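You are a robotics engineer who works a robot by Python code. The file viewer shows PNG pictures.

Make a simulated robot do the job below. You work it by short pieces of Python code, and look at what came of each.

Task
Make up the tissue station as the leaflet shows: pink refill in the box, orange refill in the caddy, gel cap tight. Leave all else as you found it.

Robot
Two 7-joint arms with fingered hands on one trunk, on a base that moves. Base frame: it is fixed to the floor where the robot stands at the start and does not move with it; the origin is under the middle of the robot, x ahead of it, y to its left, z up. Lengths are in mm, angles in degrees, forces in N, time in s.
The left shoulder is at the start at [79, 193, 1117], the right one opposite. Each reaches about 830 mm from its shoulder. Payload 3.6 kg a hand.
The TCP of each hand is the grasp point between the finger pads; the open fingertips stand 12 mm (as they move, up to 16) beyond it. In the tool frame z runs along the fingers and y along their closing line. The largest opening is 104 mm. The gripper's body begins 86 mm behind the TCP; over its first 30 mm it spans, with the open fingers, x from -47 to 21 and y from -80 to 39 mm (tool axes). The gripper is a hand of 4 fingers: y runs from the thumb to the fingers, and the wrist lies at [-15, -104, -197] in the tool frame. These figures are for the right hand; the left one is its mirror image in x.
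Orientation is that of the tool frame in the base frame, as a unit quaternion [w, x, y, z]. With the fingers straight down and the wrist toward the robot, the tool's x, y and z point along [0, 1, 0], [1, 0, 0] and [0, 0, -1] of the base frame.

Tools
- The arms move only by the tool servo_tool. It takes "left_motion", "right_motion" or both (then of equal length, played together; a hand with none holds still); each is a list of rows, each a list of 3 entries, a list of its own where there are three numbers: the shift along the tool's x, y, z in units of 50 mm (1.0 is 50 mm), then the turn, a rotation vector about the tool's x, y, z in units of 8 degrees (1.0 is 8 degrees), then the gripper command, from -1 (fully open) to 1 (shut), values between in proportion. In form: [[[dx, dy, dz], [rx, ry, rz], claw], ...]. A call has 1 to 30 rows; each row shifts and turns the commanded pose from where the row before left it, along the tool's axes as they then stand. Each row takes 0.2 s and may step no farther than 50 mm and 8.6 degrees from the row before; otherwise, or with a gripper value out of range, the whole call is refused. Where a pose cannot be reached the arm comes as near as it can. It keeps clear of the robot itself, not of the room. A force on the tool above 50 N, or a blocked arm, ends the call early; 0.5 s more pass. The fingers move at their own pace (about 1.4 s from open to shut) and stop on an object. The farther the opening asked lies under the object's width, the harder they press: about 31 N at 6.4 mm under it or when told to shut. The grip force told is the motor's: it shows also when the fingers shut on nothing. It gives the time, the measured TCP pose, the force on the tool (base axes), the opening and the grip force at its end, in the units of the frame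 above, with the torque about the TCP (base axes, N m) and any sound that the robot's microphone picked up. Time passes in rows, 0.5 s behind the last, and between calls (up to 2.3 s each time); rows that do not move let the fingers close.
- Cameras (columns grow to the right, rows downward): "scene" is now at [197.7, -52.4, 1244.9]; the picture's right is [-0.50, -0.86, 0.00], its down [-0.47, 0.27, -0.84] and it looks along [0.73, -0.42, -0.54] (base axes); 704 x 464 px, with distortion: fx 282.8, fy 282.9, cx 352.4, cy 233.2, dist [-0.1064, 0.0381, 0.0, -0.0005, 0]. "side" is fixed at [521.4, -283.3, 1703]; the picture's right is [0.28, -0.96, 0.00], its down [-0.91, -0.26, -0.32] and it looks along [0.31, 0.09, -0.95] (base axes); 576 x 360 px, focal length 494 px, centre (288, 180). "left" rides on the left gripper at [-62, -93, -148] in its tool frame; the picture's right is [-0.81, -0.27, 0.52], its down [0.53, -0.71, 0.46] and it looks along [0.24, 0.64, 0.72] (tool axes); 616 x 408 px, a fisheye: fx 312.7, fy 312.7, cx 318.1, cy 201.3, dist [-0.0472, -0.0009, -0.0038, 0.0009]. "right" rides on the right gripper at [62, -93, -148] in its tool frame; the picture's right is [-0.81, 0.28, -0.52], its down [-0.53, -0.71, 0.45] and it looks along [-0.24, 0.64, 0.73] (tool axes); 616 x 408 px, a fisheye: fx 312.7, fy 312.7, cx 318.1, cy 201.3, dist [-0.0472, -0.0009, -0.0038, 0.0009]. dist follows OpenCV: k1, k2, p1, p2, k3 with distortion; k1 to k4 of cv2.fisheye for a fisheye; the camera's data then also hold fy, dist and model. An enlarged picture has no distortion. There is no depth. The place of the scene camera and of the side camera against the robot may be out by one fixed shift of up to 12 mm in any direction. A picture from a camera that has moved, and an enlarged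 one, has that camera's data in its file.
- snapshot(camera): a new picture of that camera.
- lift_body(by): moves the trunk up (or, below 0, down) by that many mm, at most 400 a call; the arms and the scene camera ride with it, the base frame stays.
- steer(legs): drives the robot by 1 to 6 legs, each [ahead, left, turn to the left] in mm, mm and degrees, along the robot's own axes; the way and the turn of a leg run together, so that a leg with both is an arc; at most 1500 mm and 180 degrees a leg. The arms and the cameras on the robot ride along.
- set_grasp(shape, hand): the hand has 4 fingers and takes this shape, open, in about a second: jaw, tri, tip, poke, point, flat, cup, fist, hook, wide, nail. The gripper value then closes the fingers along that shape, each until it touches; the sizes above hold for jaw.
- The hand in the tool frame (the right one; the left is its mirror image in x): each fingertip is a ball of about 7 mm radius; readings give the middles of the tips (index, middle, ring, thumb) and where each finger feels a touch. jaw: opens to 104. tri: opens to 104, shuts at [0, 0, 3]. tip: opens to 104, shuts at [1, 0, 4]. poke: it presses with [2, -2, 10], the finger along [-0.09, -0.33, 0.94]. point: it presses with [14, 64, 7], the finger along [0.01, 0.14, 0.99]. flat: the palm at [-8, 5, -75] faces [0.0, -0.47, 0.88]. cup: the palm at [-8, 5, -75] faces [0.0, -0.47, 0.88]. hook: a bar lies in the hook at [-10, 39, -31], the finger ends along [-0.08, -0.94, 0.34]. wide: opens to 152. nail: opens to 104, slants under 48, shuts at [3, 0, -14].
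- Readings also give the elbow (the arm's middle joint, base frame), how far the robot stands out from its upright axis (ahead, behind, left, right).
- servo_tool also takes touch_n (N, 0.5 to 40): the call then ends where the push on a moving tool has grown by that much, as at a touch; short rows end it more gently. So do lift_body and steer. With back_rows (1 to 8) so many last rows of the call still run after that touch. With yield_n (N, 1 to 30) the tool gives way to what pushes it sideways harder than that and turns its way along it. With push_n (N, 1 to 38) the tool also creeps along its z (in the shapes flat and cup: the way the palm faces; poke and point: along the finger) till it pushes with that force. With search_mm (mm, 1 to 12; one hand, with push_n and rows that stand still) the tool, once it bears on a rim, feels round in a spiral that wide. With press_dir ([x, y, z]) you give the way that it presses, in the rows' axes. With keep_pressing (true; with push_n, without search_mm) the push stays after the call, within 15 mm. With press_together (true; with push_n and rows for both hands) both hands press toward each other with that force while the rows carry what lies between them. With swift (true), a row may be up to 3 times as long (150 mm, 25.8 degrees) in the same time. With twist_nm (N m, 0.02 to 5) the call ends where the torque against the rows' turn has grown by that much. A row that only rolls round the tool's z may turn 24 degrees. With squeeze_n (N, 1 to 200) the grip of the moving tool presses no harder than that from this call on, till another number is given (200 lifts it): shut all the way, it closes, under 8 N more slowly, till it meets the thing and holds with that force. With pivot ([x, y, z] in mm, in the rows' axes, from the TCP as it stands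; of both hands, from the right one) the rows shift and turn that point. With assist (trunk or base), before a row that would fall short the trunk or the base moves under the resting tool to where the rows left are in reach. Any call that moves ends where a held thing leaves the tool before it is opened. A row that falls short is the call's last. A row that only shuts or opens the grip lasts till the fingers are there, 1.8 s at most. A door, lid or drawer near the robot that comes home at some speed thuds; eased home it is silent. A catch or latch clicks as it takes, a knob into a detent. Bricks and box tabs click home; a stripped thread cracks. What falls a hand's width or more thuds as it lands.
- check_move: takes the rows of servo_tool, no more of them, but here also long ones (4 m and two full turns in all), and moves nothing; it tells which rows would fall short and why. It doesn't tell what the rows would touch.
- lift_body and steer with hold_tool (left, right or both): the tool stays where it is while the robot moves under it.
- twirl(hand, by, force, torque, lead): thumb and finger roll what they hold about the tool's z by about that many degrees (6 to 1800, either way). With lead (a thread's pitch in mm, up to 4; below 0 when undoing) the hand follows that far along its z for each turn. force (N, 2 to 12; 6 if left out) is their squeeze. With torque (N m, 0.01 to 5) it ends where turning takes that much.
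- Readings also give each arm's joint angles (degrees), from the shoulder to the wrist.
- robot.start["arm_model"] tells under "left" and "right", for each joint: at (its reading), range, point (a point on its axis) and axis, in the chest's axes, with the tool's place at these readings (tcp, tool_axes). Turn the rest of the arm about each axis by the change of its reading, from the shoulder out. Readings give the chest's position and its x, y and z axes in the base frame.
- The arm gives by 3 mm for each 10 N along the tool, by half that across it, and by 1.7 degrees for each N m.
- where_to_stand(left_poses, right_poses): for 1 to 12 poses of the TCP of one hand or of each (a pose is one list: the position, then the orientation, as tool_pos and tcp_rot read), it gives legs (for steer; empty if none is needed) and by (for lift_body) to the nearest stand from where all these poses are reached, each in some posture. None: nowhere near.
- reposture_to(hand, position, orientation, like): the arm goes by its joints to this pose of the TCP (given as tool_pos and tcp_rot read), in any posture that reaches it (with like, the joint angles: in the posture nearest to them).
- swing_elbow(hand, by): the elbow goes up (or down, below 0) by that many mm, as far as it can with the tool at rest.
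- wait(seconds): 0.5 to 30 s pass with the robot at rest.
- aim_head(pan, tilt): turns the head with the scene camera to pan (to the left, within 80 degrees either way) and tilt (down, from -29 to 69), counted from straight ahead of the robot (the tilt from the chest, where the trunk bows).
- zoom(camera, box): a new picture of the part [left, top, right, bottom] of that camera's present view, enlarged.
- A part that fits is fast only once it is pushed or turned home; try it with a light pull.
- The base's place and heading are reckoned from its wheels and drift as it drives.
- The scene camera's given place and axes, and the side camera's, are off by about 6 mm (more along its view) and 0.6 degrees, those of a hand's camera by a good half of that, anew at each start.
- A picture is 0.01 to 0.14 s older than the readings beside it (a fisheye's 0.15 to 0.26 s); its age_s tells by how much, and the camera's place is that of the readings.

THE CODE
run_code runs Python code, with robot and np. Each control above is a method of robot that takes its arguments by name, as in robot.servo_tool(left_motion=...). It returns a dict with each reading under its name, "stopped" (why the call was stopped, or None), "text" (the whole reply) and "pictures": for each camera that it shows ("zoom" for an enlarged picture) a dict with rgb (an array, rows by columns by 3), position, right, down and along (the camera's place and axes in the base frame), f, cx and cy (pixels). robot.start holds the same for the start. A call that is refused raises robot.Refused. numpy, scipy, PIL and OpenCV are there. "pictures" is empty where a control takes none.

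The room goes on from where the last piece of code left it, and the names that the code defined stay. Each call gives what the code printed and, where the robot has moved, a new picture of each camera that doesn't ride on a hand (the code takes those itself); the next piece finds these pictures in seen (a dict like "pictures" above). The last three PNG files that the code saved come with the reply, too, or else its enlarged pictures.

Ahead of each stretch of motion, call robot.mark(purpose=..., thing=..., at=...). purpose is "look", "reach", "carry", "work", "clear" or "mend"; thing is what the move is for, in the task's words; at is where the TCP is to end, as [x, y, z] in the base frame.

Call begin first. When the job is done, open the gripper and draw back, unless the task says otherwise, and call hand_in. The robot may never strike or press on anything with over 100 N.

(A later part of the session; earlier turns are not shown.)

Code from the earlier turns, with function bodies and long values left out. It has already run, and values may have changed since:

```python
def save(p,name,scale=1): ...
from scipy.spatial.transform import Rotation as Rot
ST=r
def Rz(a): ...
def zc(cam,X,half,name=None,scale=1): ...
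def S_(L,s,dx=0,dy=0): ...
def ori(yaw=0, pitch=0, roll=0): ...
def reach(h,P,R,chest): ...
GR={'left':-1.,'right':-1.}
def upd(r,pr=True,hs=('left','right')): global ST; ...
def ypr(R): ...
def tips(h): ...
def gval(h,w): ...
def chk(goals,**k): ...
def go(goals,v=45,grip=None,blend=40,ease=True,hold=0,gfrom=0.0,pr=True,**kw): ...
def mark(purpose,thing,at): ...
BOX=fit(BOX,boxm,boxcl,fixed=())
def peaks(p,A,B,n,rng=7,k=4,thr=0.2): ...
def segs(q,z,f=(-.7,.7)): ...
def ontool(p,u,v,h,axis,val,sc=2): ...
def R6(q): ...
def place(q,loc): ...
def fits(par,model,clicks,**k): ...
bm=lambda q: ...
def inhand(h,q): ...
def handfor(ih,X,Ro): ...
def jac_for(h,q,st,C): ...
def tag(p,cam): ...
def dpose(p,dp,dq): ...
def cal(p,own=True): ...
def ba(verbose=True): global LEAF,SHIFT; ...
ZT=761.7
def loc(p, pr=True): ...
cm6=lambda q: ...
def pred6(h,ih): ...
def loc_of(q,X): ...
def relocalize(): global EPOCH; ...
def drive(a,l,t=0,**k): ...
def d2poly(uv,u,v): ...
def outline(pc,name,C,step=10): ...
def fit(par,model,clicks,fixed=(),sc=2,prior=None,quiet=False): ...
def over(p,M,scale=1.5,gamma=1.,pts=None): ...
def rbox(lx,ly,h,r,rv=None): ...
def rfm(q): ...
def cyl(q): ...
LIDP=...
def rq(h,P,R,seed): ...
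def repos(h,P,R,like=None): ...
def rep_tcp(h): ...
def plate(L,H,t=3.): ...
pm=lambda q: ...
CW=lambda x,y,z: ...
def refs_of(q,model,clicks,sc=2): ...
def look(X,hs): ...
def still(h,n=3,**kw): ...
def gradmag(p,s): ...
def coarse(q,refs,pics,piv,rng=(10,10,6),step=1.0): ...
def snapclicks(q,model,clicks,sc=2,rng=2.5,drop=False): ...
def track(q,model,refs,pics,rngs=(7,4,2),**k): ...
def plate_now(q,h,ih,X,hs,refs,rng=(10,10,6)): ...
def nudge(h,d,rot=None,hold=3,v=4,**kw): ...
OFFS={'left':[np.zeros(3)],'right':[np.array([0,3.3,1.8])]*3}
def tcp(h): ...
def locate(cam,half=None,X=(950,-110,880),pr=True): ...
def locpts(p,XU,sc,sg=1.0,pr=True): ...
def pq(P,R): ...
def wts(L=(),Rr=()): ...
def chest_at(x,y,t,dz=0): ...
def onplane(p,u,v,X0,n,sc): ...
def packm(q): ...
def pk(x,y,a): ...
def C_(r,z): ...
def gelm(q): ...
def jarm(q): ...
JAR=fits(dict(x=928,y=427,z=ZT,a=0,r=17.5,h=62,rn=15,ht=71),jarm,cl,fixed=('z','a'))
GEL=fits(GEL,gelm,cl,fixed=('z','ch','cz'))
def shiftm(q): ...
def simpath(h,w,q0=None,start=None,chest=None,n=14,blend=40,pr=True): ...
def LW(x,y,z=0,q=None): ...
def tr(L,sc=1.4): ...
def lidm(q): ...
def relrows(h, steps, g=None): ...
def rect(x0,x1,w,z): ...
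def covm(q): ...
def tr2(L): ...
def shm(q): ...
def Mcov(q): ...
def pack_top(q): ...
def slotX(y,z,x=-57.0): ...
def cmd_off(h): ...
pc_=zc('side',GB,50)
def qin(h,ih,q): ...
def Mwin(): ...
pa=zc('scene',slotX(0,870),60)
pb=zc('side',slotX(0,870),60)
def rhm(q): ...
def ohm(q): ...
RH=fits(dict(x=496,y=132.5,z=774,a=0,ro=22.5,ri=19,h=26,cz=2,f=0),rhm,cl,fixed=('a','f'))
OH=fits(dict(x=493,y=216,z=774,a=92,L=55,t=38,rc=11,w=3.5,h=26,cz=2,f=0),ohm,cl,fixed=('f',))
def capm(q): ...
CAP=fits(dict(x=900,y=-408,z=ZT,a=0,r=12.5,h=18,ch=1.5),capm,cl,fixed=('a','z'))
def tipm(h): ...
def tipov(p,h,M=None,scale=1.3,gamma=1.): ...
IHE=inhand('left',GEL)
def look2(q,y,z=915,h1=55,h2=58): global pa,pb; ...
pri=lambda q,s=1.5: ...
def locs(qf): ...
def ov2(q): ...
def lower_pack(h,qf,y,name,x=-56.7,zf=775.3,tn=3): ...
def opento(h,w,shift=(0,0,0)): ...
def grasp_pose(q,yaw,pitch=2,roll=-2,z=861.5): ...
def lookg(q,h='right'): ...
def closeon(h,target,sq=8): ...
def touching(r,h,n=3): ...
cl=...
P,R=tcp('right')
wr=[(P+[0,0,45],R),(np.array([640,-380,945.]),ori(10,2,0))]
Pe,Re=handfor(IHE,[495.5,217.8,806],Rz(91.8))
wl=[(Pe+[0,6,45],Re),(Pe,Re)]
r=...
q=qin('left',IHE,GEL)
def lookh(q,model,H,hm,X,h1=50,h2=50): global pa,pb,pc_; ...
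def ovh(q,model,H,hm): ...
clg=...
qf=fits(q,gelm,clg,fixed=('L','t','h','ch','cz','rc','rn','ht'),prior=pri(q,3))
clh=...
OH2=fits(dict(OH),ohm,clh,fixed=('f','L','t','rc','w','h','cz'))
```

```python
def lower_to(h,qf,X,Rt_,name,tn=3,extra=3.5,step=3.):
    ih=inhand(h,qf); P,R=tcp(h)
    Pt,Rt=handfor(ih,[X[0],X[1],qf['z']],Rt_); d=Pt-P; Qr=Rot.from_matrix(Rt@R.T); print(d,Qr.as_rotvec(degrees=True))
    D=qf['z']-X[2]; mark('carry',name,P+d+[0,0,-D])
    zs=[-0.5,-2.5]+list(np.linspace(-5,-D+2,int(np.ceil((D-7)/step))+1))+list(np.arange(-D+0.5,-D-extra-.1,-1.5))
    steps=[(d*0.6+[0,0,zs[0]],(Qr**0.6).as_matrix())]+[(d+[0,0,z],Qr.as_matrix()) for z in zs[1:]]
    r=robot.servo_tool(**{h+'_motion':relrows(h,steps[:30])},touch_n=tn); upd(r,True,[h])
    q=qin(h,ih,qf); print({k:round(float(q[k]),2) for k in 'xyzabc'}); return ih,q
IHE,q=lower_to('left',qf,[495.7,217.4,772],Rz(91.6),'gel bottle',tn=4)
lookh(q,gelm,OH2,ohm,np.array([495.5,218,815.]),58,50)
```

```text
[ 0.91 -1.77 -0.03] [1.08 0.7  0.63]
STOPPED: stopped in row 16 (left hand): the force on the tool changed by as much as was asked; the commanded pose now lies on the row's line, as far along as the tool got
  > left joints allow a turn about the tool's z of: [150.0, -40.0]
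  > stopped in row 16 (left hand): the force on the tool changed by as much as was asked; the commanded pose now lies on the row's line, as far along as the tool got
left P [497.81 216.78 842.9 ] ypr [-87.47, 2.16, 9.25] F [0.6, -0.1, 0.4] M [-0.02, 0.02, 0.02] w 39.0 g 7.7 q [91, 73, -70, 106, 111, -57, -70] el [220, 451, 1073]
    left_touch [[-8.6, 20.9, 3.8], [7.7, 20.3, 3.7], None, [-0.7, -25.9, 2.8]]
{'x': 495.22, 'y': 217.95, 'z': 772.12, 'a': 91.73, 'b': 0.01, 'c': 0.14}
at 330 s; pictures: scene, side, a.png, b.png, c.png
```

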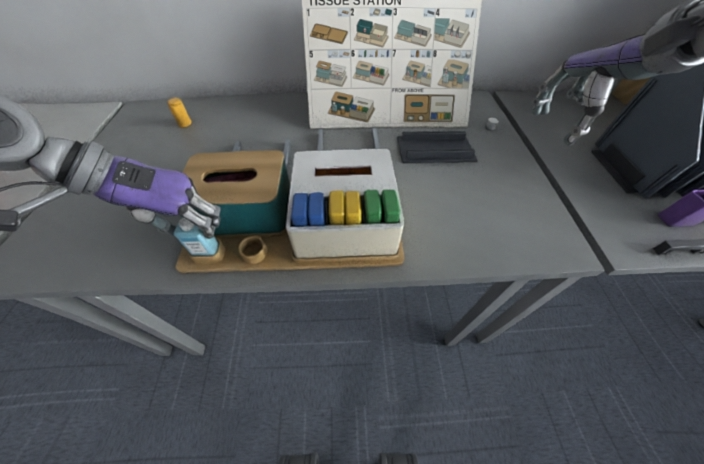

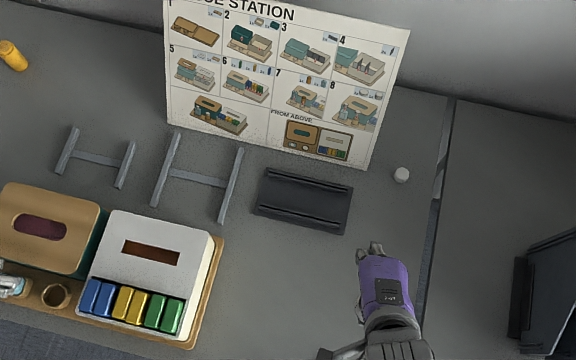

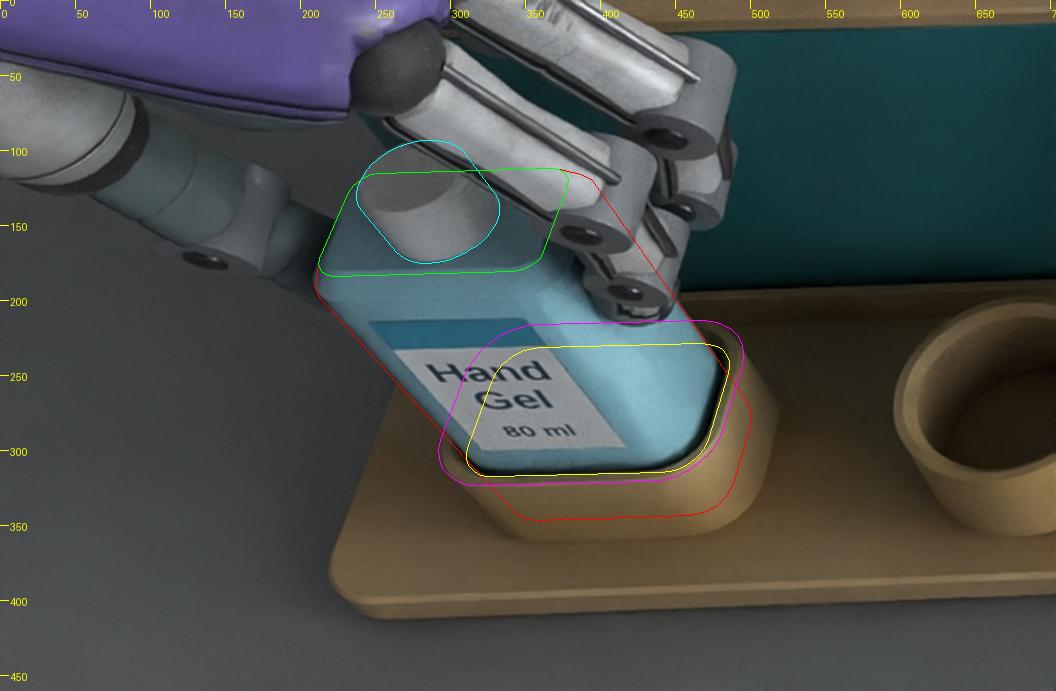

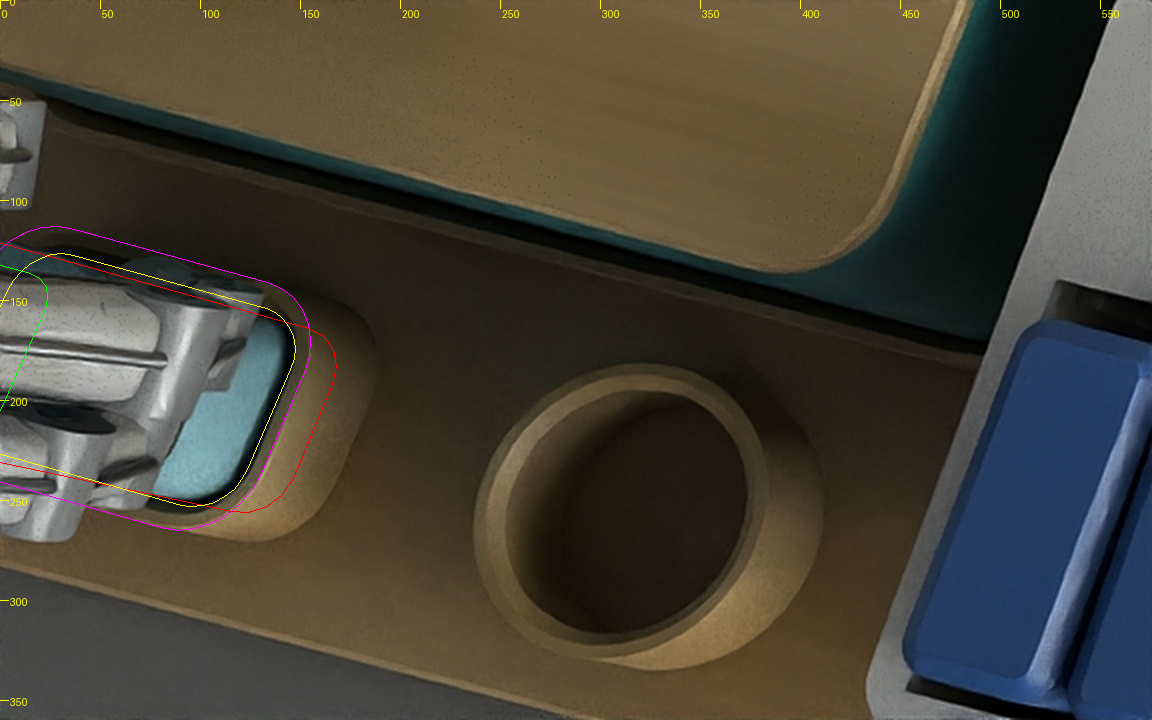

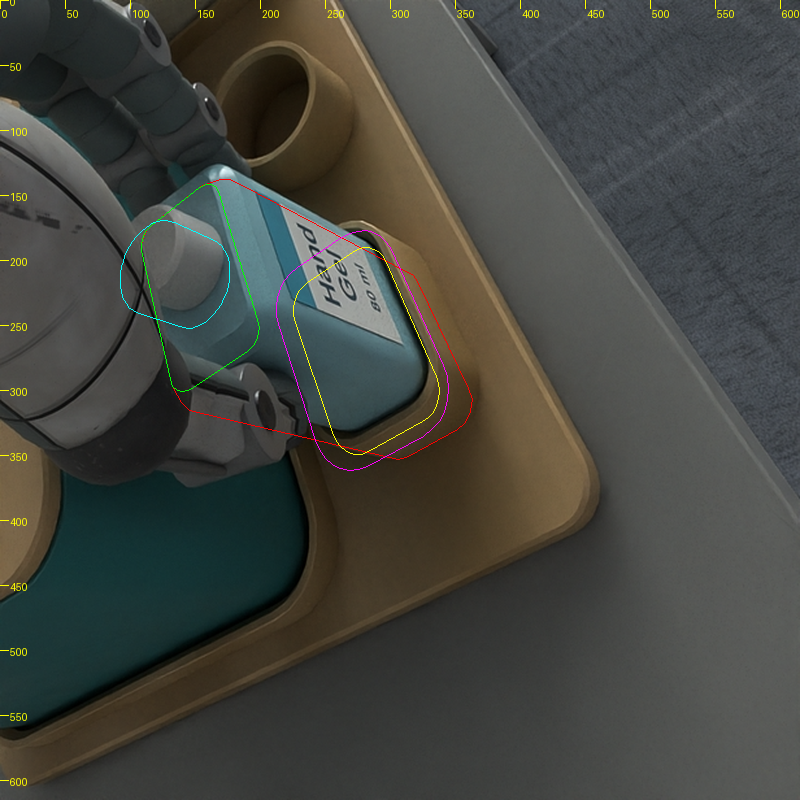

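```python
GEL2=dict(q); print(BOX, JAR, LIDP)
for C in [(215,0,0),(200,0,0),(190,10,0)]:
    ch=chest_at(*C); o=[]
    for h,nm,P_,R_ in [('left','jar',[928,426,820],ori(15,1,2)),('left','jarh',[928,426,880],ori(15,1,2)),('right','cap',[904,-421,779],ori(-15,0,0))]:
        b=reach(h,np.array(P_,float),R_,ch); o.append('%s %s'%(nm,b and (round(b[0]),round(b[1][3]))))
    print(C,o)
for C in [(110,-30,0),(90,0,0),(70,20,0),(60,-30,0),(90,60,0)]:
    ch=chest_at(*C); o=[]
    for h,nm,P_,R_ in [('left','jarp',[499,134,830],ori(-86,1,2)),('left','jarph',[499,134,900],ori(-86,1,2)),('left','lid',[685,491,773],ori(10,0,0))]+[('right',y,[495.5,218,872],ori(y,0,0)) for y in (170,140,110,60,0,-40,-70,-100)]:
        b=reach(h,np.array(P_,float),R_,ch); o.append('%s:%s'%(nm,b and round(b[0])))
    print(C,o)
```

```text
{'x': 600.2, 'y': 175.7, 'a': 1.9, 'lx': 131.1, 'ly': 180.3, 'r': np.float64(16.123754121286346), 'zt': 860.7, 'zb': 774.1, 't': np.float64(2.993995520248642)} {'x': 927.9537921263673, 'y': 425.69662527219816, 'z': 761.7, 'a': 0, 'r': 18.019260154543232, 'h': 62.44300445086364, 'rn': 15.596696198555197, 'ht': 69.96243965620901} {'x': 684.7344642841733, 'y': 490.8803429417781, 'z': 761.7, 'a': 0, 'r': 18.39174012618286, 'h': 12.365077147028792}
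(215, 0, 0) ['jar (41, 43)', 'jarh (46, 48)', 'cap (47, 49)']
(200, 0, 0) ['jar (29, 31)', 'jarh (36, 38)', 'cap (38, 40)']
(190, 10, 0) ['jar (21, 23)', 'jarh (31, 33)', 'cap (26, 28)']
(110, -30, 0) ['jarp:20', 'jarph:18', 'lid:66', '170:None', '140:6', '110:16', '60:18', '0:None', '-40:None', '-70:None', '-100:None']
(90, 0, 0) ['jarp:23', 'jarph:21', 'lid:67', '170:None', '140:10', '110:20', '60:23', '0:7', '-40:None', '-70:None', '-100:None']
(70, 20, 0) ['jarp:28', 'jarph:25', 'lid:65', '170:None', '140:13', '110:23', '60:27', '0:11', '-40:None', '-70:None', '-100:None']
(60, -30, 0) ['jarp:32', 'jarph:29', 'lid:48', '170:None', '140:None', '110:13', '60:18', '0:2', '-40:None', '-70:None', '-100:None']
(90, 60, 0) ['jarp:23', 'jarph:20', 'lid:64', '170:11', '140:23', '110:31', '60:33', '0:17', '-40:None', '-70:None', '-100:None']
at 330 s; pictures: none, as the robot has not moved
```

```python
for C in [(60,60,0),(50,110,0),(50,160,0),(80,130,0),(30,100,0),(60,80,15),(60,40,25)]:
    ch=chest_at(*C); o=[]
    for h,nm,P_,R_ in [('left','jarp',[499,134,830],ori(-84,1,2)),('left','jarph',[499,134,900],ori(-84,1,2)),('left','lid',[685,491,773],ori(10,0,0))]+[('right',y,[495.5,218,872],ori(y,0,0)) for y in (180,160,140,90,20,0,-20,-40,-60)]:
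        b=reach(h,np.array(P_,float),R_,ch); o.append('%s:%s'%(nm,b and round(b[0])))
    print(C,' '.join(o))
```

```text
(60, 60, 0) jarp:29 jarph:26 lid:68 180:None 160:11 140:20 90:33 20:26 0:18 -20:11 -40:5 -60:None
(50, 110, 0) jarp:32 jarph:29 lid:64 180:9 160:18 140:28 90:41 20:28 0:21 -20:16 -40:7 -60:None
(50, 160, 0) jarp:35 jarph:32 lid:59 180:11 160:19 140:28 90:39 20:23 0:21 -20:17 -40:13 -60:None
(80, 130, 0) jarp:26 jarph:23 lid:58 180:14 160:22 140:31 90:35 20:22 0:20 -20:16 -40:None -60:None
(30, 100, 0) jarp:37 jarph:34 lid:65 180:5 160:15 140:24 90:38 20:30 0:22 -20:17 -40:12 -60:None
(60, 80, 15) jarp:42 jarph:40 lid:55 180:16 160:24 140:34 90:32 20:21 0:18 -20:15 -40:None -60:None
(60, 40, 25) jarp:41 jarph:41 lid:16 180:18 160:27 140:36 90:29 20:20 0:16 -20:14 -40:None -60:None
at 330 s; pictures: none, as the robot has not moved
```

```python
P,R=tcp('left'); mark('clear','gel bottle',P+[0,0,50]); r=opento('left',60)
wl=[(P+[-3,0,55],R),(P+[20,70,95],ori(-65,3,7)),(np.array([660,385,925.]),ori(10,1,2))]
simpath('left',wl,n=5,blend=25)
if r['left_width']>53:
    mark('reach','toothpick jar',[838,415,925])
    r=go({'left':wl},v=45,blend=25)
    if not r.get('stopped'): r=drive(178,30,0)
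ga=zc('scene',[928,426,800],30); gb=zc('scene',[904,-421,772],24)
save(over(ga,jarm(JAR),1.3),'a.png'); save(over(gb,capm(CAP),1.3),'b.png')
```

```text
w 59.8 None
[498 217 843] True q [92, 73, -70, 106, 112, -57, -70] el [218, 453, 1071] wr [476, 327, 1036]
[507 254 919] True q [99, 79, -66, 106, 114, -62, -58] el [196, 463, 1098] wr [466, 361, 1111]
[538 301 936] True q [101, 81, -65, 102, 107, -59, -40] el [187, 466, 1105] wr [466, 391, 1128]
[579 329 932] True q [102, 78, -67, 99, 92, -55, -16] el [203, 462, 1101] wr [482, 390, 1124]
[619 357 929] True q [105, 72, -69, 93, 76, -57, 9] el [230, 451, 1096] wr [510, 383, 1122]
[660 385 925] True q [107, 64, -70, 83, 63, -64, 30] el [270, 431, 1091] wr [552, 374, 1121]
  > left joints allow a turn about the tool's z of: [70.0, -110.0]
left P [659.46 385.43 925.7 ] ypr [10.07, 0.9, 1.95] F [0.1, 0.0, 0.2] M [0.03, 0.0, -0.01] w 59.8 g 0.1 q [107, 64, -69, 83, 63, -64, 30] el [269, 433, 1089]
left P [840.08 411.07 925.6 ] ypr [9.75, 0.97, 1.87] F [0.0, 0.1, 0.4] M [0.01, 0.01, 0.03] w 59.8 g 0.1 q [106, 64, -69, 83, 63, -64, 30] el [448, 461, 1087]
right P [ 816.99 -351.21  944.9 ] ypr [10.01, 1.95, -0.01] F [0.7, 0.5, -0.1] M [0.0, 0.03, 0.0] w 65.4 g 0.1 q [122, 68, -87, 91, 80, -55, 16] el [437, -473, 1121]
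epoch 5 69 pts rms 0.07 [1.09, -1.05, -0.07, 0.02, -0.01, 0.01, -0.0, 0.37, 0.54] robot [213.4, -1.4, 0.0] chest [275.1, -2.3, 1129.3]
at 337 s; pictures: scene, side, a.png, b.png
```

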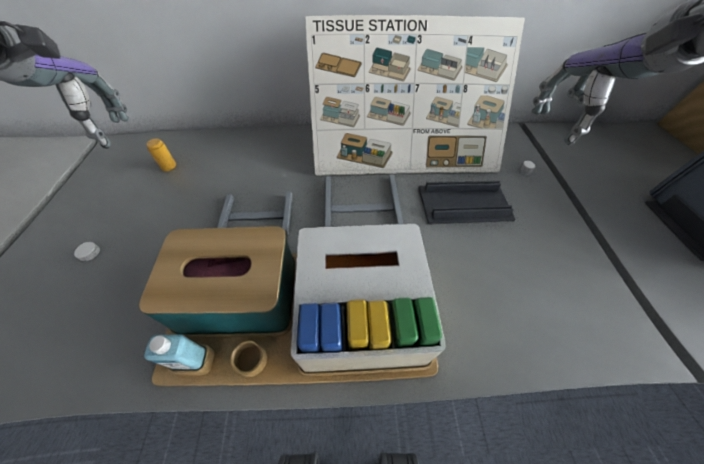

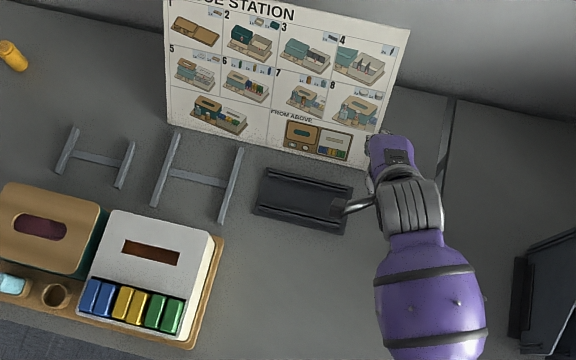

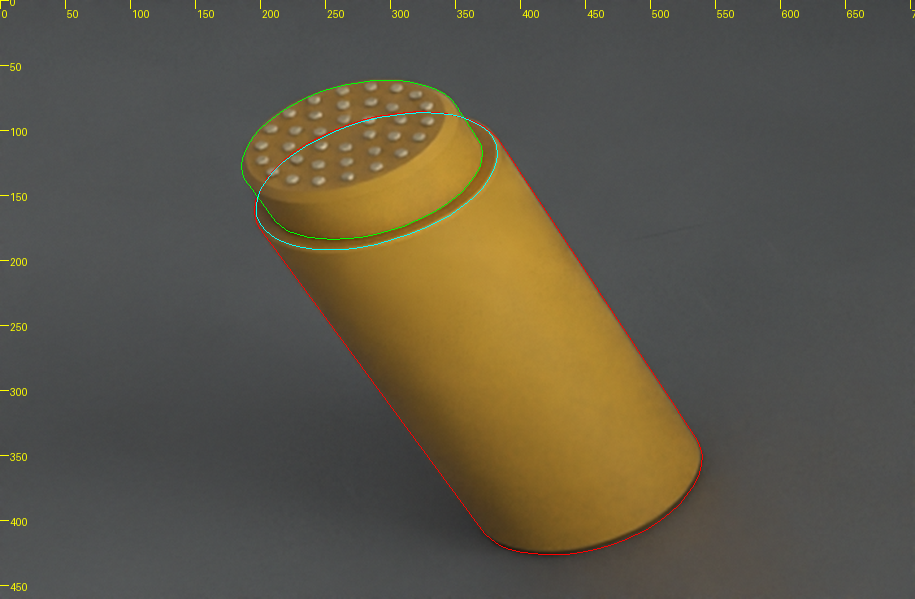

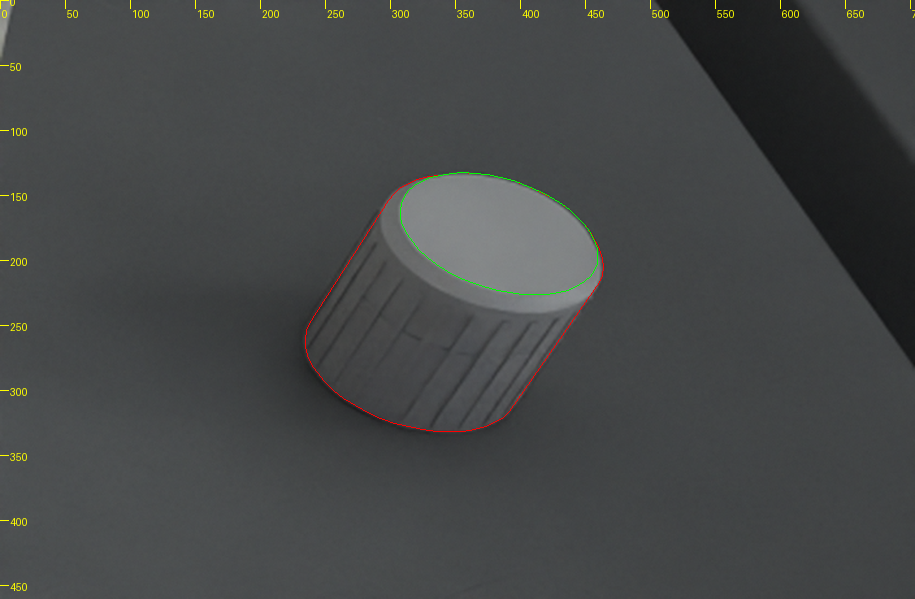

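```python
OFFS['left']=[np.array([-1.0,4.0,1.6])]; OFFS['right']=[np.array([1.0,3.6,2.8])]
RJ=ori(15,1,2); PJ=np.array([JAR['x'],JAR['y'],ZT+57.5])-RJ@[0,-0.5,3.3]*[1,1,0]
RC=ori(-10,0,0); PC=np.array([CAP['x'],CAP['y'],ZT+17.5])-RC@[0,-0.5,3.3]*[1,1,0]
wl=[(PJ+[-6,0,65],RJ),(PJ+[0,0,1],RJ)]; wr=[(PC+[-8,5,65],RC),(PC+[0,0,1.5],RC)]
mark('reach','toothpick jar',PJ)
r=go({'left':wl,'right':wr},v=32,grip={'right':gval('right',48),'left':gval('left',56)},blend=25,hold=1)
ga=zc('scene',PJ+[0,0,0],26); gb=zc('scene',PC+[0,0,0],24); gc=zc('right',PC,90); gd=zc('left',PJ,90)
save(tipov(ga,'left',jarm(JAR)),'a.png'); save(tipov(gb,'right',capm(CAP)),'b.png')
save(np.hstack([tipov(gd,'left',jarm(JAR),1.0),tipov(gc,'right',capm(CAP),1.0)]),'c.png')
print(PJ,PC,tips('left'),tips('right'))
```

```text
> left joints allow a turn about the tool's z of: [20.0, -50.0]
  > right joints allow a turn about the tool's z of: [60.0, 0.0]
left P [928.81 425.31 819.3 ] ypr [15.19, 0.81, 1.77] F [0.0, 0.1, 0.6] M [0.01, 0.0, -0.03] w 55.6 g 0.0 q [102, 41, -68, 42, 60, -50, 20] el [536, 372, 1046]
right P [ 904.57 -422.76  780.2 ] ypr [-10.05, 0.01, -0.16] F [0.4, 0.3, 0.7] M [0.01, 0.01, 0.01] w 47.9 g 0.0 q [105, 46, -89, 47, 78, -39, 18] el [522, -397, 1054]
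[928.41 425.7  819.2 ] [ 904.42 -421.14  779.2 ] [[964.61 425.32 815.5 ]
 [960.62 442.25 816.34]
 [914.79 446.47 874.96]
 [894.2  415.17 816.17]] [[ 936.51 -418.47  776.08]
 [ 933.24 -435.77  776.03]
 [ 893.7  -445.65  835.37]
 [ 873.04 -417.28  777.79]]
at 340 s; pictures: scene, side, a.png, b.png, c.png
```

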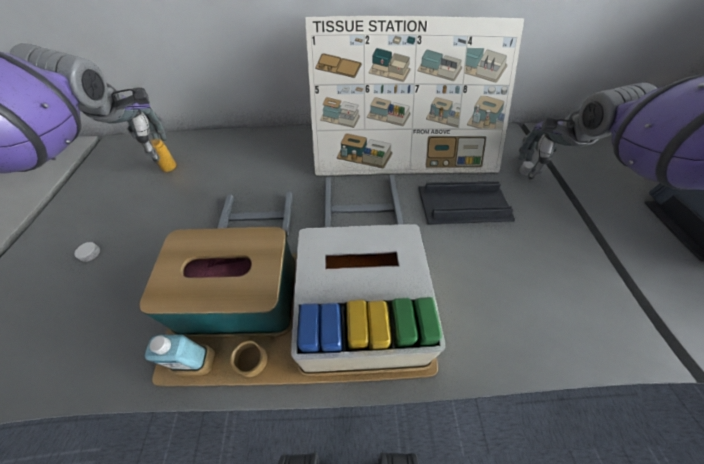

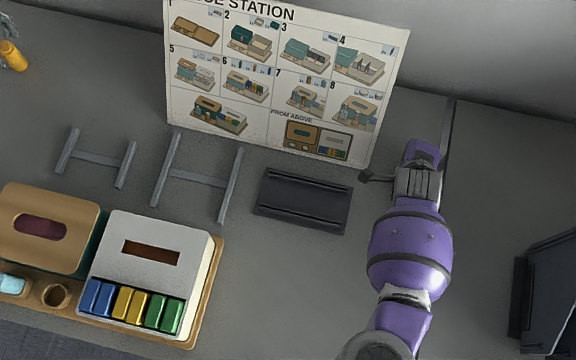

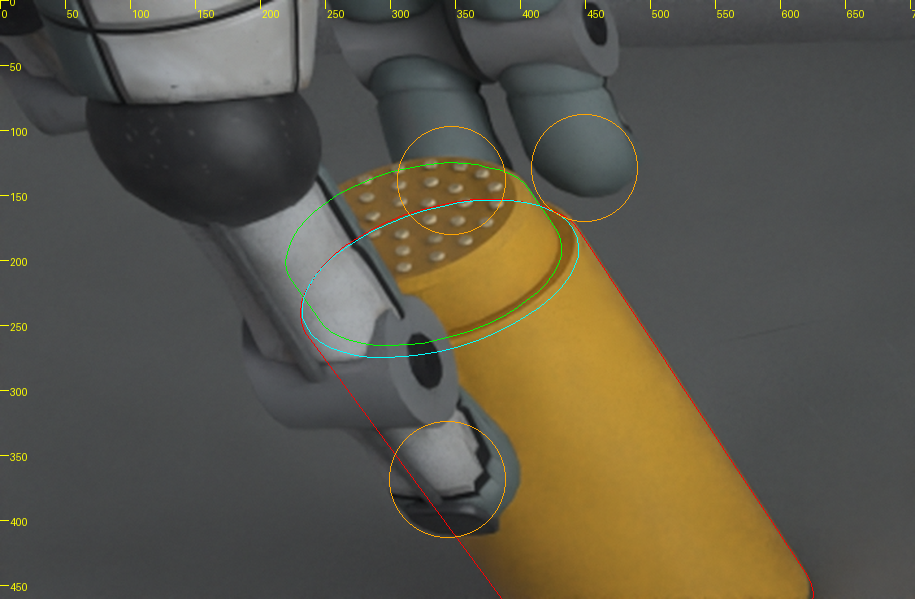

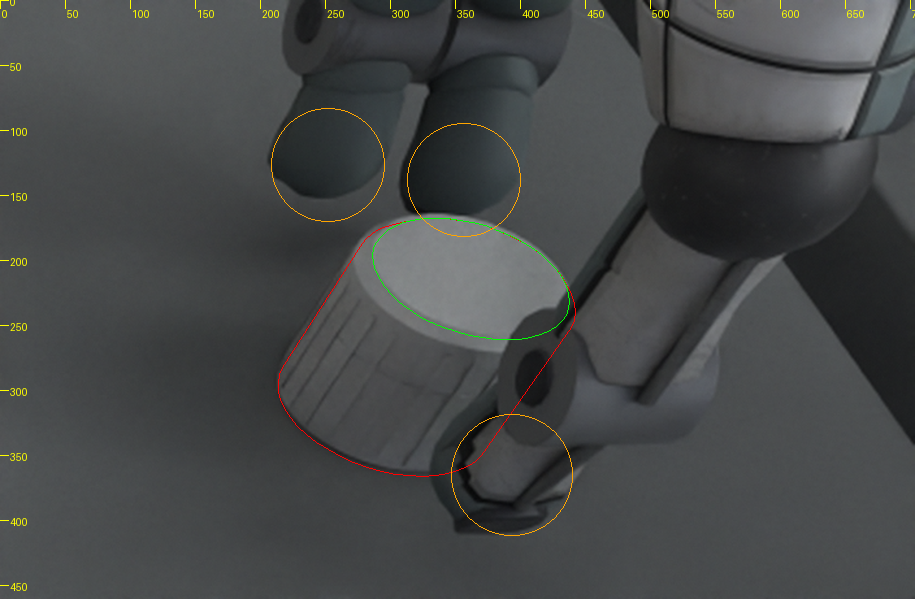

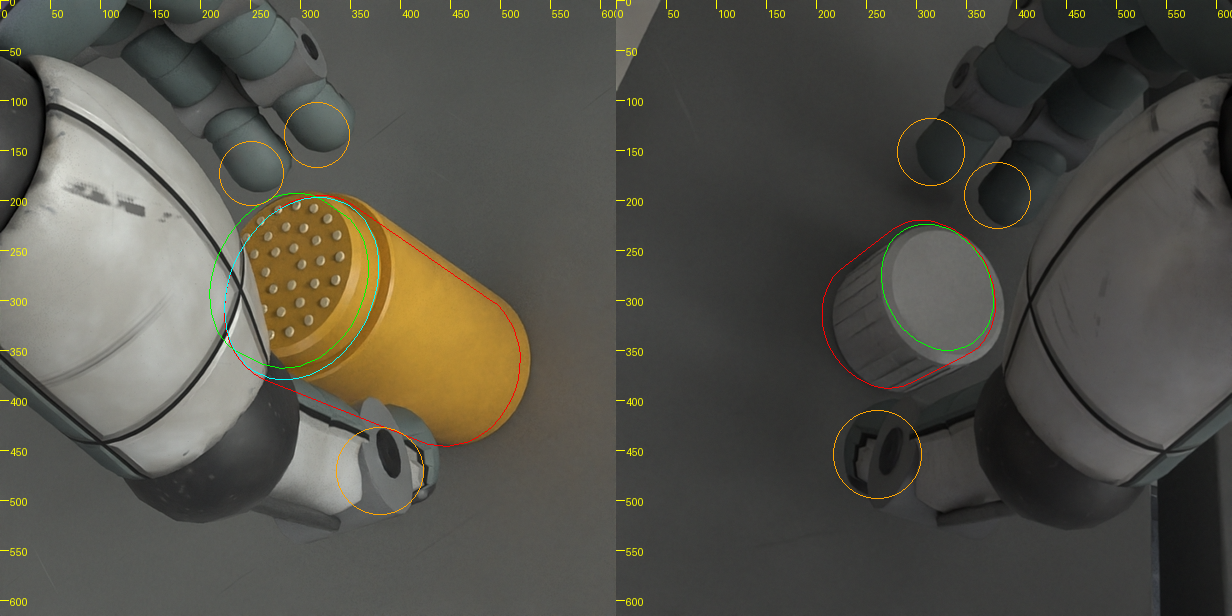

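```python
dl=PJ+[0,0,-1]-tcp('left')[0]; dr=PC+[0,-0.3,-0.7]-tcp('right')[0]
z1=[[0,0,0],[0,0,0],1.]
r=robot.servo_tool(left_motion=relrows('left',[(dl,None)])+[z1],right_motion=relrows('right',[(dr,None)])+[z1],squeeze_n=8); GR['left']=GR['right']=1.; upd(r)
print(ST['left_fingertips'],ST['right_fingertips'])
ga=zc('scene',PJ+[0,0,-15],30); gb=zc('scene',PC+[0,0,0],24); gc=zc('right',PC,90); gd=zc('left',PJ,90)
save(tipov(ga,'left',jarm(JAR)),'a.png'); save(tipov(gb,'right',capm(CAP)),'b.png')
save(np.hstack([tipov(gd,'left',jarm(JAR),1.0),tipov(gc,'right',capm(CAP),1.0,gamma=0.7)]),'c.png')
```

```text
> left joints allow a turn about the tool's z of: [20.0, -50.0]
  > right joints allow a turn about the tool's z of: [60.0, 0.0]
left P [929.01 427.01 818.6 ] ypr [15.19, 0.81, 1.77] F [0.6, 0.1, 0.0] M [-0.01, -0.01, 0.03] w 28.5 g 7.6 q [102, 40, -68, 42, 60, -49, 20] el [537, 374, 1046]
    left_touch [[-6.7, 16.1, 3.7], [7.0, 17.2, 3.7], None, [0.4, -17.5, 3.5]]
right P [ 905.87 -420.56  781.2 ] ypr [-10.05, -0.06, -0.25] F [-0.1, -0.4, 1.1] M [-0.02, -0.02, 0.02] w 17.4 g 6.8 q [105, 46, -89, 47, 77, -38, 18] el [520, -397, 1050]
    right_touch [[7.7, 10.1, 4.4], [-6.0, 9.9, 4.0], None, [1.7, -15.1, 3.5]]
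[[-8.3, 20.9, 4.4], [7.9, 21.1, 3.9], [24.7, -7.8, -63.3], [-0.4, -24.5, 2.5]] [[8.9, 14.9, 5.1], [-9.3, 13.5, 4.1], [-25.2, -6.8, -61.2], [0.9, -20.7, 2.9]]
at 342 s; pictures: scene, side, a.png, b.png, c.png
```

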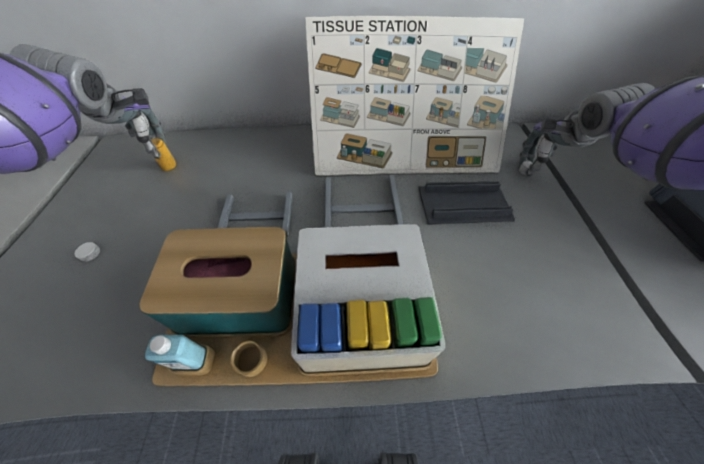

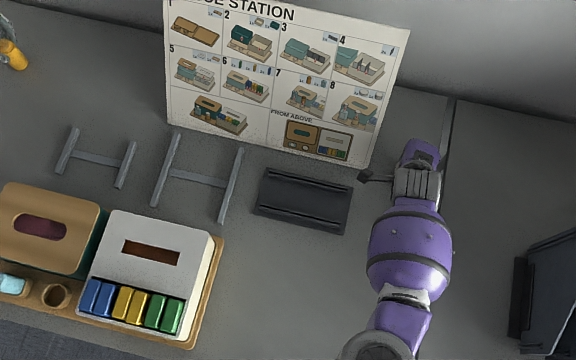

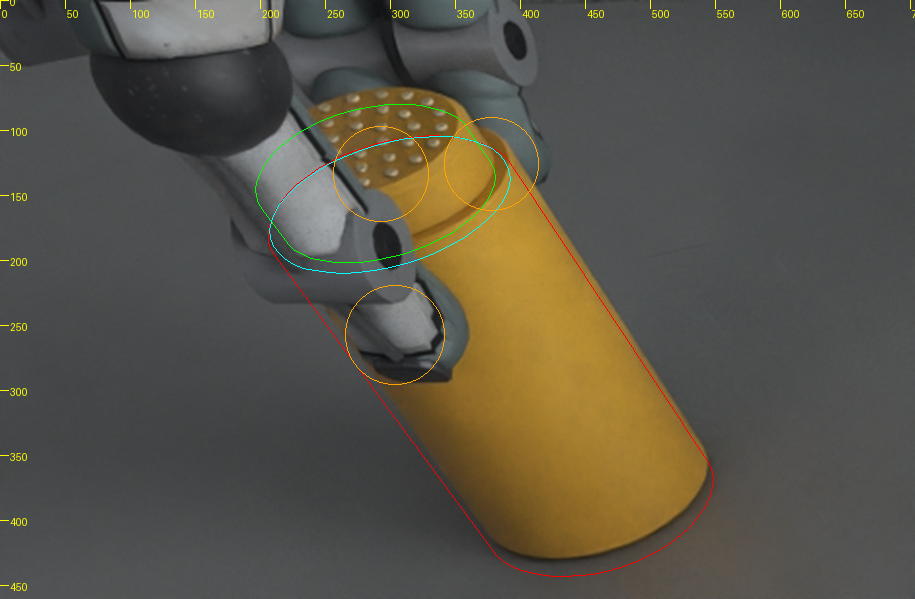

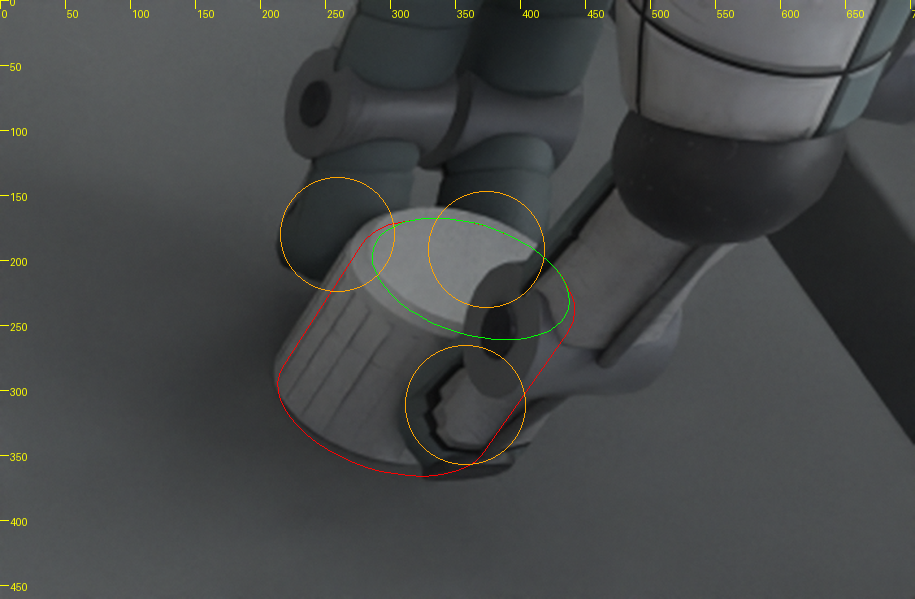

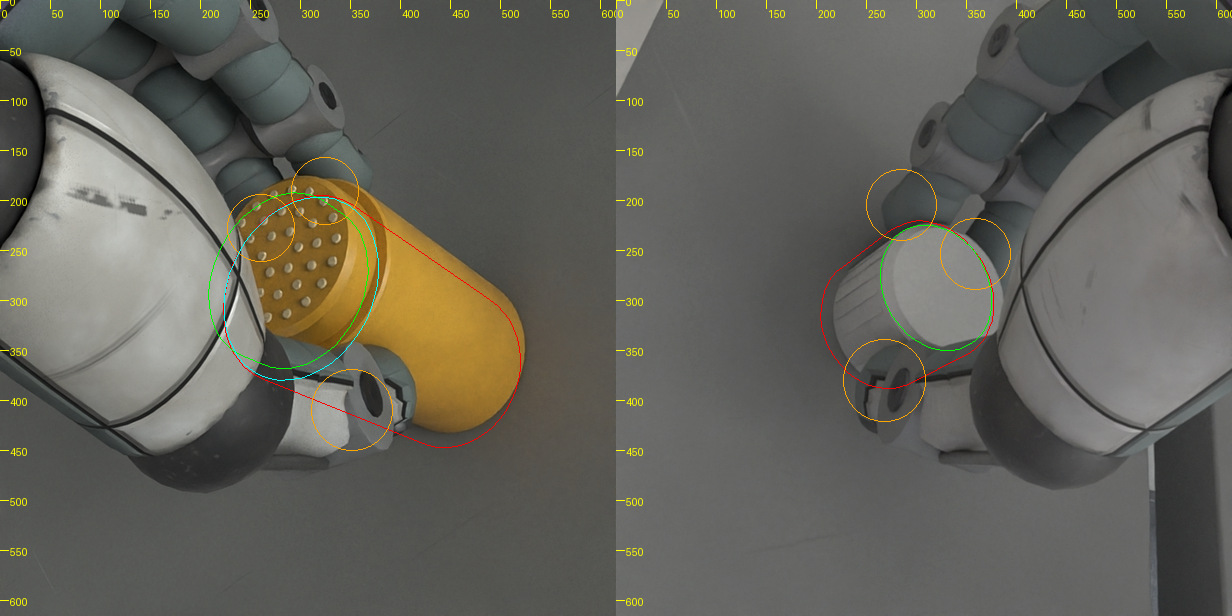

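```python
refJ=gd; refC=gc
IHJ=inhand('left',dict(JAR,x=930.3,y=426.3)); IHC=inhand('right',dict(CAP,x=905.3,y=-421.2)); print(IHJ[0],IHC[0])
Pl,Rl=tcp('left'); Pr,Rr=tcp('right')
wl=[(Pl+[-3,0,55],Rl),(np.array([745,200,948.]),Rz(-80)@Rl)]
wr=[(Pr+[-3,0,55],Rr),(np.array([810,-385,900.]),Rz(30)@Rr),(np.array([735,-255,950.]),Rz(75)@Rr)]
simpath('left',wl,n=4); simpath('right',wr,n=4); chk({'left':wl,'right':wr},v=42)
```

```text
[-2.78  0.25 56.85] [-0.65 -0.43 19.5 ]
[929 427 819] True q [102, 40, -68, 41, 60, -49, 18] el [538, 372, 1047] wr [823, 407, 1015]
[897 390 886] True q [104, 52, -66, 65, 65, -58, 15] el [501, 419, 1067] wr [789, 395, 1082]
[846 327 906] True q [102, 59, -64, 82, 77, -60, 0] el [470, 445, 1071] wr [749, 372, 1103]
[796 263 927] True q [102, 61, -62, 93, 89, -64, -16] el [459, 453, 1075] wr [723, 342, 1123]
[745 200 948] True q [103, 60, -61, 100, 99, -70, -29] el [467, 447, 1076] wr [707, 301, 1144]
[ 906 -421  781] True q [106, 45, -89, 47, 77, -39, 18] el [522, -396, 1055] wr [801, -416, 979]
[ 867 -407  861] True q [113, 59, -88, 69, 80, -47, 12] el [476, -446, 1092] wr [763, -424, 1059]
[ 806 -376  903] True q [114, 69, -84, 84, 93, -52, -10] el [430, -475, 1106] wr [715, -429, 1100]
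[ 770 -316  927] True q [116, 70, -82, 91, 103, -59, -26] el [426, -477, 1110] wr [705, -398, 1124]
[ 735 -255  950] True q [117, 67, -79, 96, 111, -67, -39] el [440, -470, 1114] wr [704, -355, 1147]
15 rows: every row is in reach
left fingertips at the last pose, as now bent (base frame): [[745.0, 174.0, 941.0], [760.0, 181.0, 941.0], [760.0, 213.0, 1008.0], [733.0, 218.0, 942.0]]
right fingertips at the last pose, as now bent (base frame): [[730.0, -239.0, 942.0], [746.0, -248.0, 942.0], [751.0, -274.0, 1007.0], [723.0, -276.0, 943.0]]
at 342 s; pictures: scene, side
```

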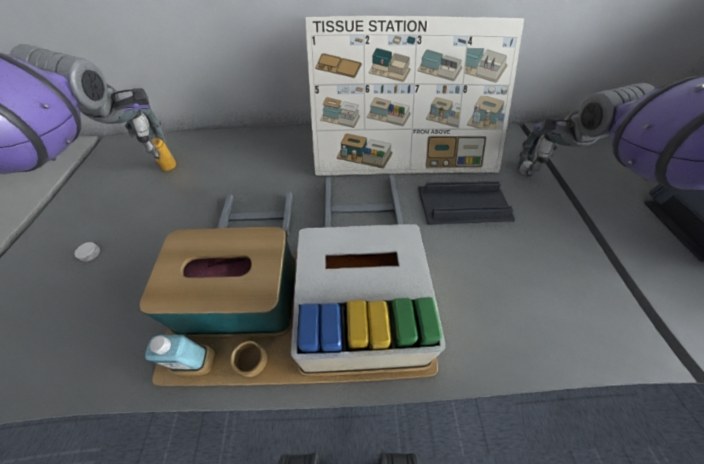

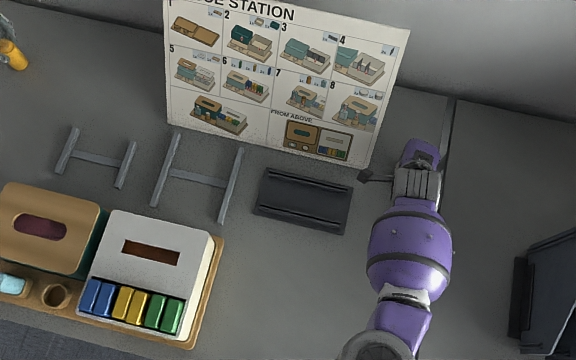

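```python
mark('carry','toothpick jar',[581,322,948])
r=go({'left':wl,'right':wr},v=42)
if not r.get('stopped') and touching(r,'left') and touching(r,'right'):
    r=drive(-168,122,0)
gd2=zc('left',tcp('left')[0],90); gc2=zc('right',tcp('right')[0],90)
save(np.hstack([over(gd2,jarm(qin('left',IHJ,JAR)),1.0),over(gc2,capm(qin('right',IHC,CAP)),1.0)]),'c.png')
ha=zc('scene',[497,175,815],60); save(over(ha,dict(rhm(dict(RH,y=133.6,z=772)),**gelm(GEL2)),1.5),'a.png')
```

```text
> left joints allow a turn about the tool's z of: [150.0, -200.0]
  > right joints allow a turn about the tool's z of: [210.0, -140.0]
left P [744.83 198.54 946.7 ] ypr [-64.9, 0.61, 2.21] F [-0.7, 0.2, -0.4] M [0.01, 0.01, 0.02] w 29.3 g 7.9 q [103, 60, -61, 101, 98, -69, -28] el [467, 448, 1079]
    left_touch [[-6.0, 15.8, 4.0], [7.9, 15.5, 3.2], None, [-0.3, -18.7, 2.4]]
right P [ 734.58 -255.05  948.7 ] ypr [64.97, 0.1, -0.45] F [0.0, 0.5, -0.2] M [-0.02, -0.04, 0.02] w 18.0 g 7.7 q [115, 68, -78, 97, 111, -66, -40] el [436, -473, 1113]
    right_touch [[6.7, 10.1, 4.0], [-6.4, 9.0, 4.3], None, [1.1, -14.9, 2.1]]
left P [576.68 319.64 948.4 ] ypr [-64.65, 0.59, 2.1] F [-0.9, -0.1, 0.0] M [-0.02, 0.0, 0.0] w 27.4 g 7.5 q [103, 60, -62, 101, 98, -69, -28] el [300, 569, 1078]
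    left_touch [[-6.4, 16.3, 3.9], [6.0, 16.3, 4.2], None, [-0.1, -18.1, 2.8]]
right P [ 567.82 -135.14  949.6 ] ypr [64.97, 0.1, -0.45] F [-0.5, -0.7, -1.5] M [-0.04, 0.01, -0.03] w 18.4 g 8.1 q [115, 68, -78, 97, 111, -66, -40] el [271, -355, 1114]
    right_touch [[6.7, 9.4, 4.3], [-5.8, 9.6, 4.1], None, [0.9, -15.1, 3.2]]
epoch 6 64 pts rms 0.07 [-1.26, 2.0, -0.07, 0.02, -0.02, 0.01, -0.0, 0.43, 0.61] robot [47.9, 118.1, -0.0] chest [108.8, 116.9, 1132.7]
at 347 s; pictures: scene, side, c.png, a.png
```

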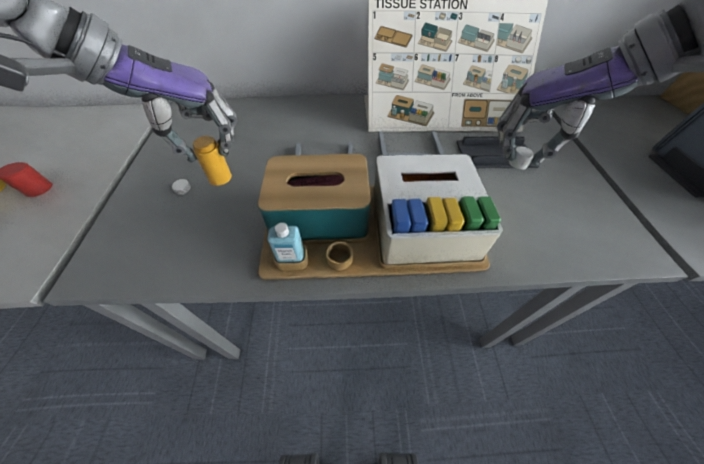

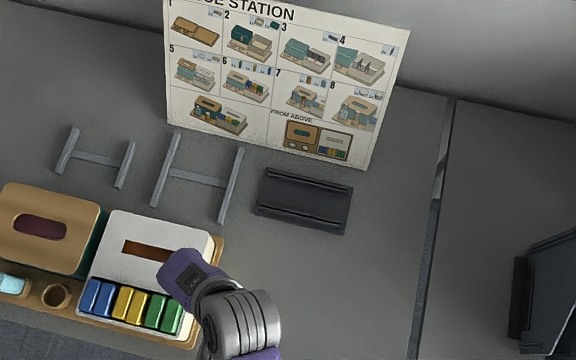

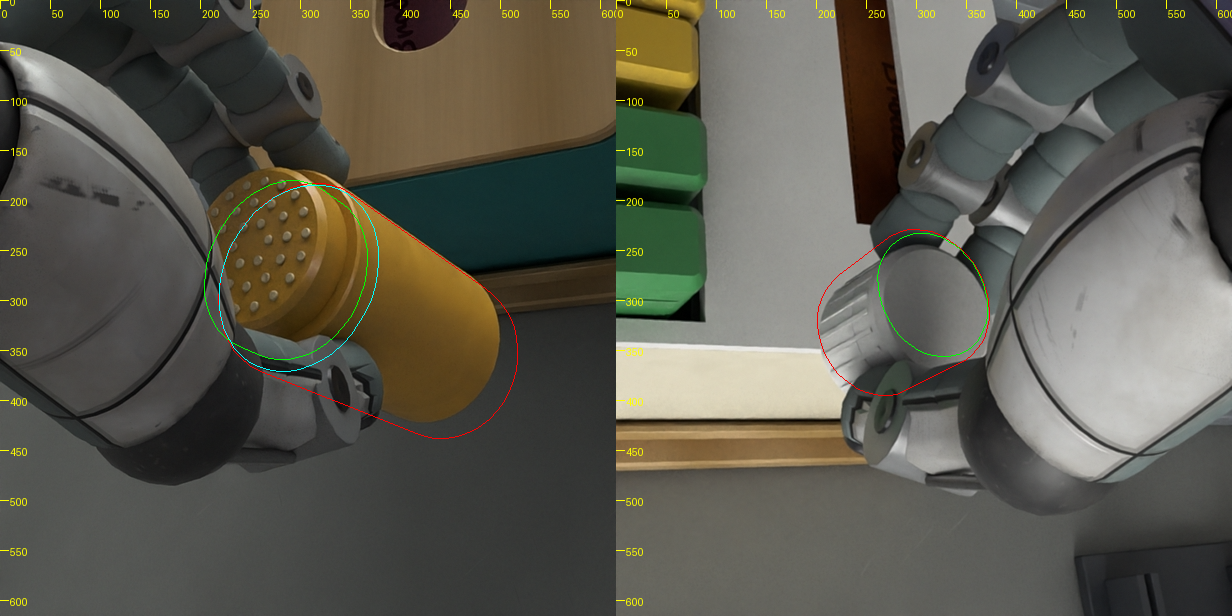

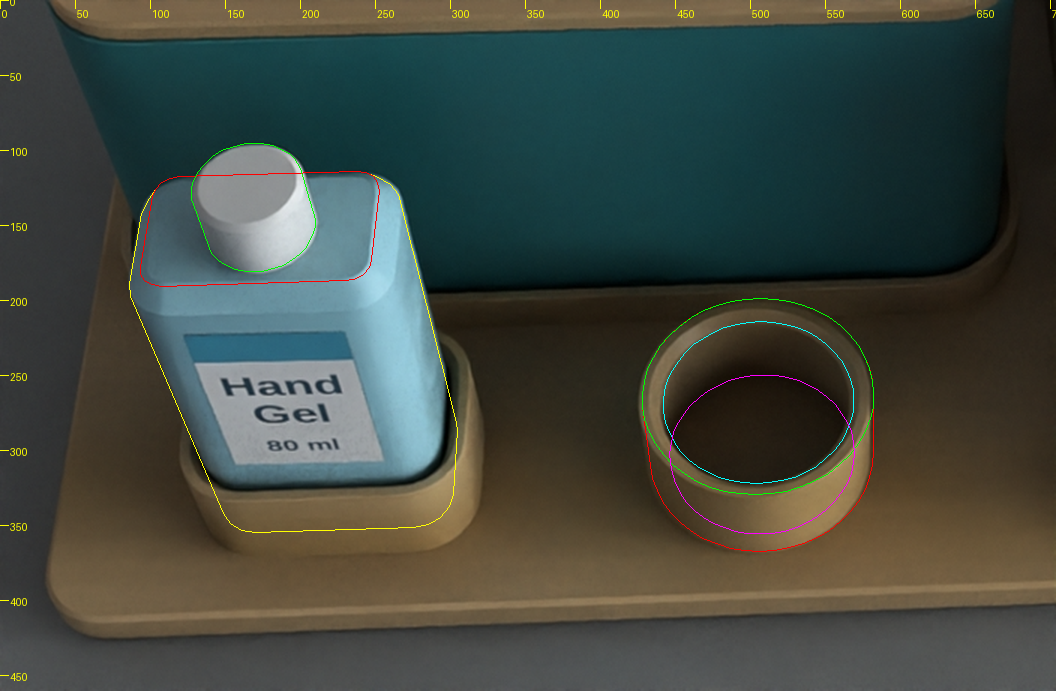

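```python
OFFS['left']=[np.array([-0.5,3.5,2.2])]; OFFS['right']=[np.array([0.2,2.8,3.2])]
RH2=dict(RH,x=498.7,y=134.0,z=772)
Pl,Rl=tcp('left'); a0=qin('left',IHJ,JAR)['a']; Pj,Rj=handfor(IHJ,[498.7,134,804],Rz(a0-19)); print(Pj,ypr(Rj))
wl=[(Pj+[0,0,85],Rj),(Pj,Rj)]
mark('carry','toothpick jar',Pj)
r=go({'left':wl},v=38,blend=30,hold=1)
q=qin('left',IHJ,JAR); print(q)
lookh(q,jarm,RH2,rhm,np.array([498.7,150,835.]),58,50)
```

```text
[499.6  135.17 860.9 ] [-83.65, 0.81, 1.77]
  > left joints allow a turn about the tool's z of: [170.0, -160.0]
left P [497.79 134.29 859.9 ] ypr [-83.77, 0.79, 1.79] F [0.1, 0.0, -0.3] M [-0.02, 0.0, -0.05] w 29.9 g 7.7 q [96, 40, -72, 112, 83, -61, -19] el [359, 490, 1021]
    left_touch [[-6.1, 15.7, 4.2], [6.5, 16.2, 4.0], None, [-1.3, -18.4, 3.2]]
{'x': np.float64(496.9084114337667), 'y': np.float64(133.15384780083602), 'z': np.float64(802.9992030053388), 'a': np.float64(-98.96580869779824), 'r': 18.019260154543232, 'h': 62.44300445086364, 'rn': 15.596696198555197, 'ht': 69.96243965620901, 'b': np.float64(0.026986590208587395), 'c': np.float64(0.015877187849774214)}
at 350 s; pictures: scene, side, a.png, b.png, c.png
```

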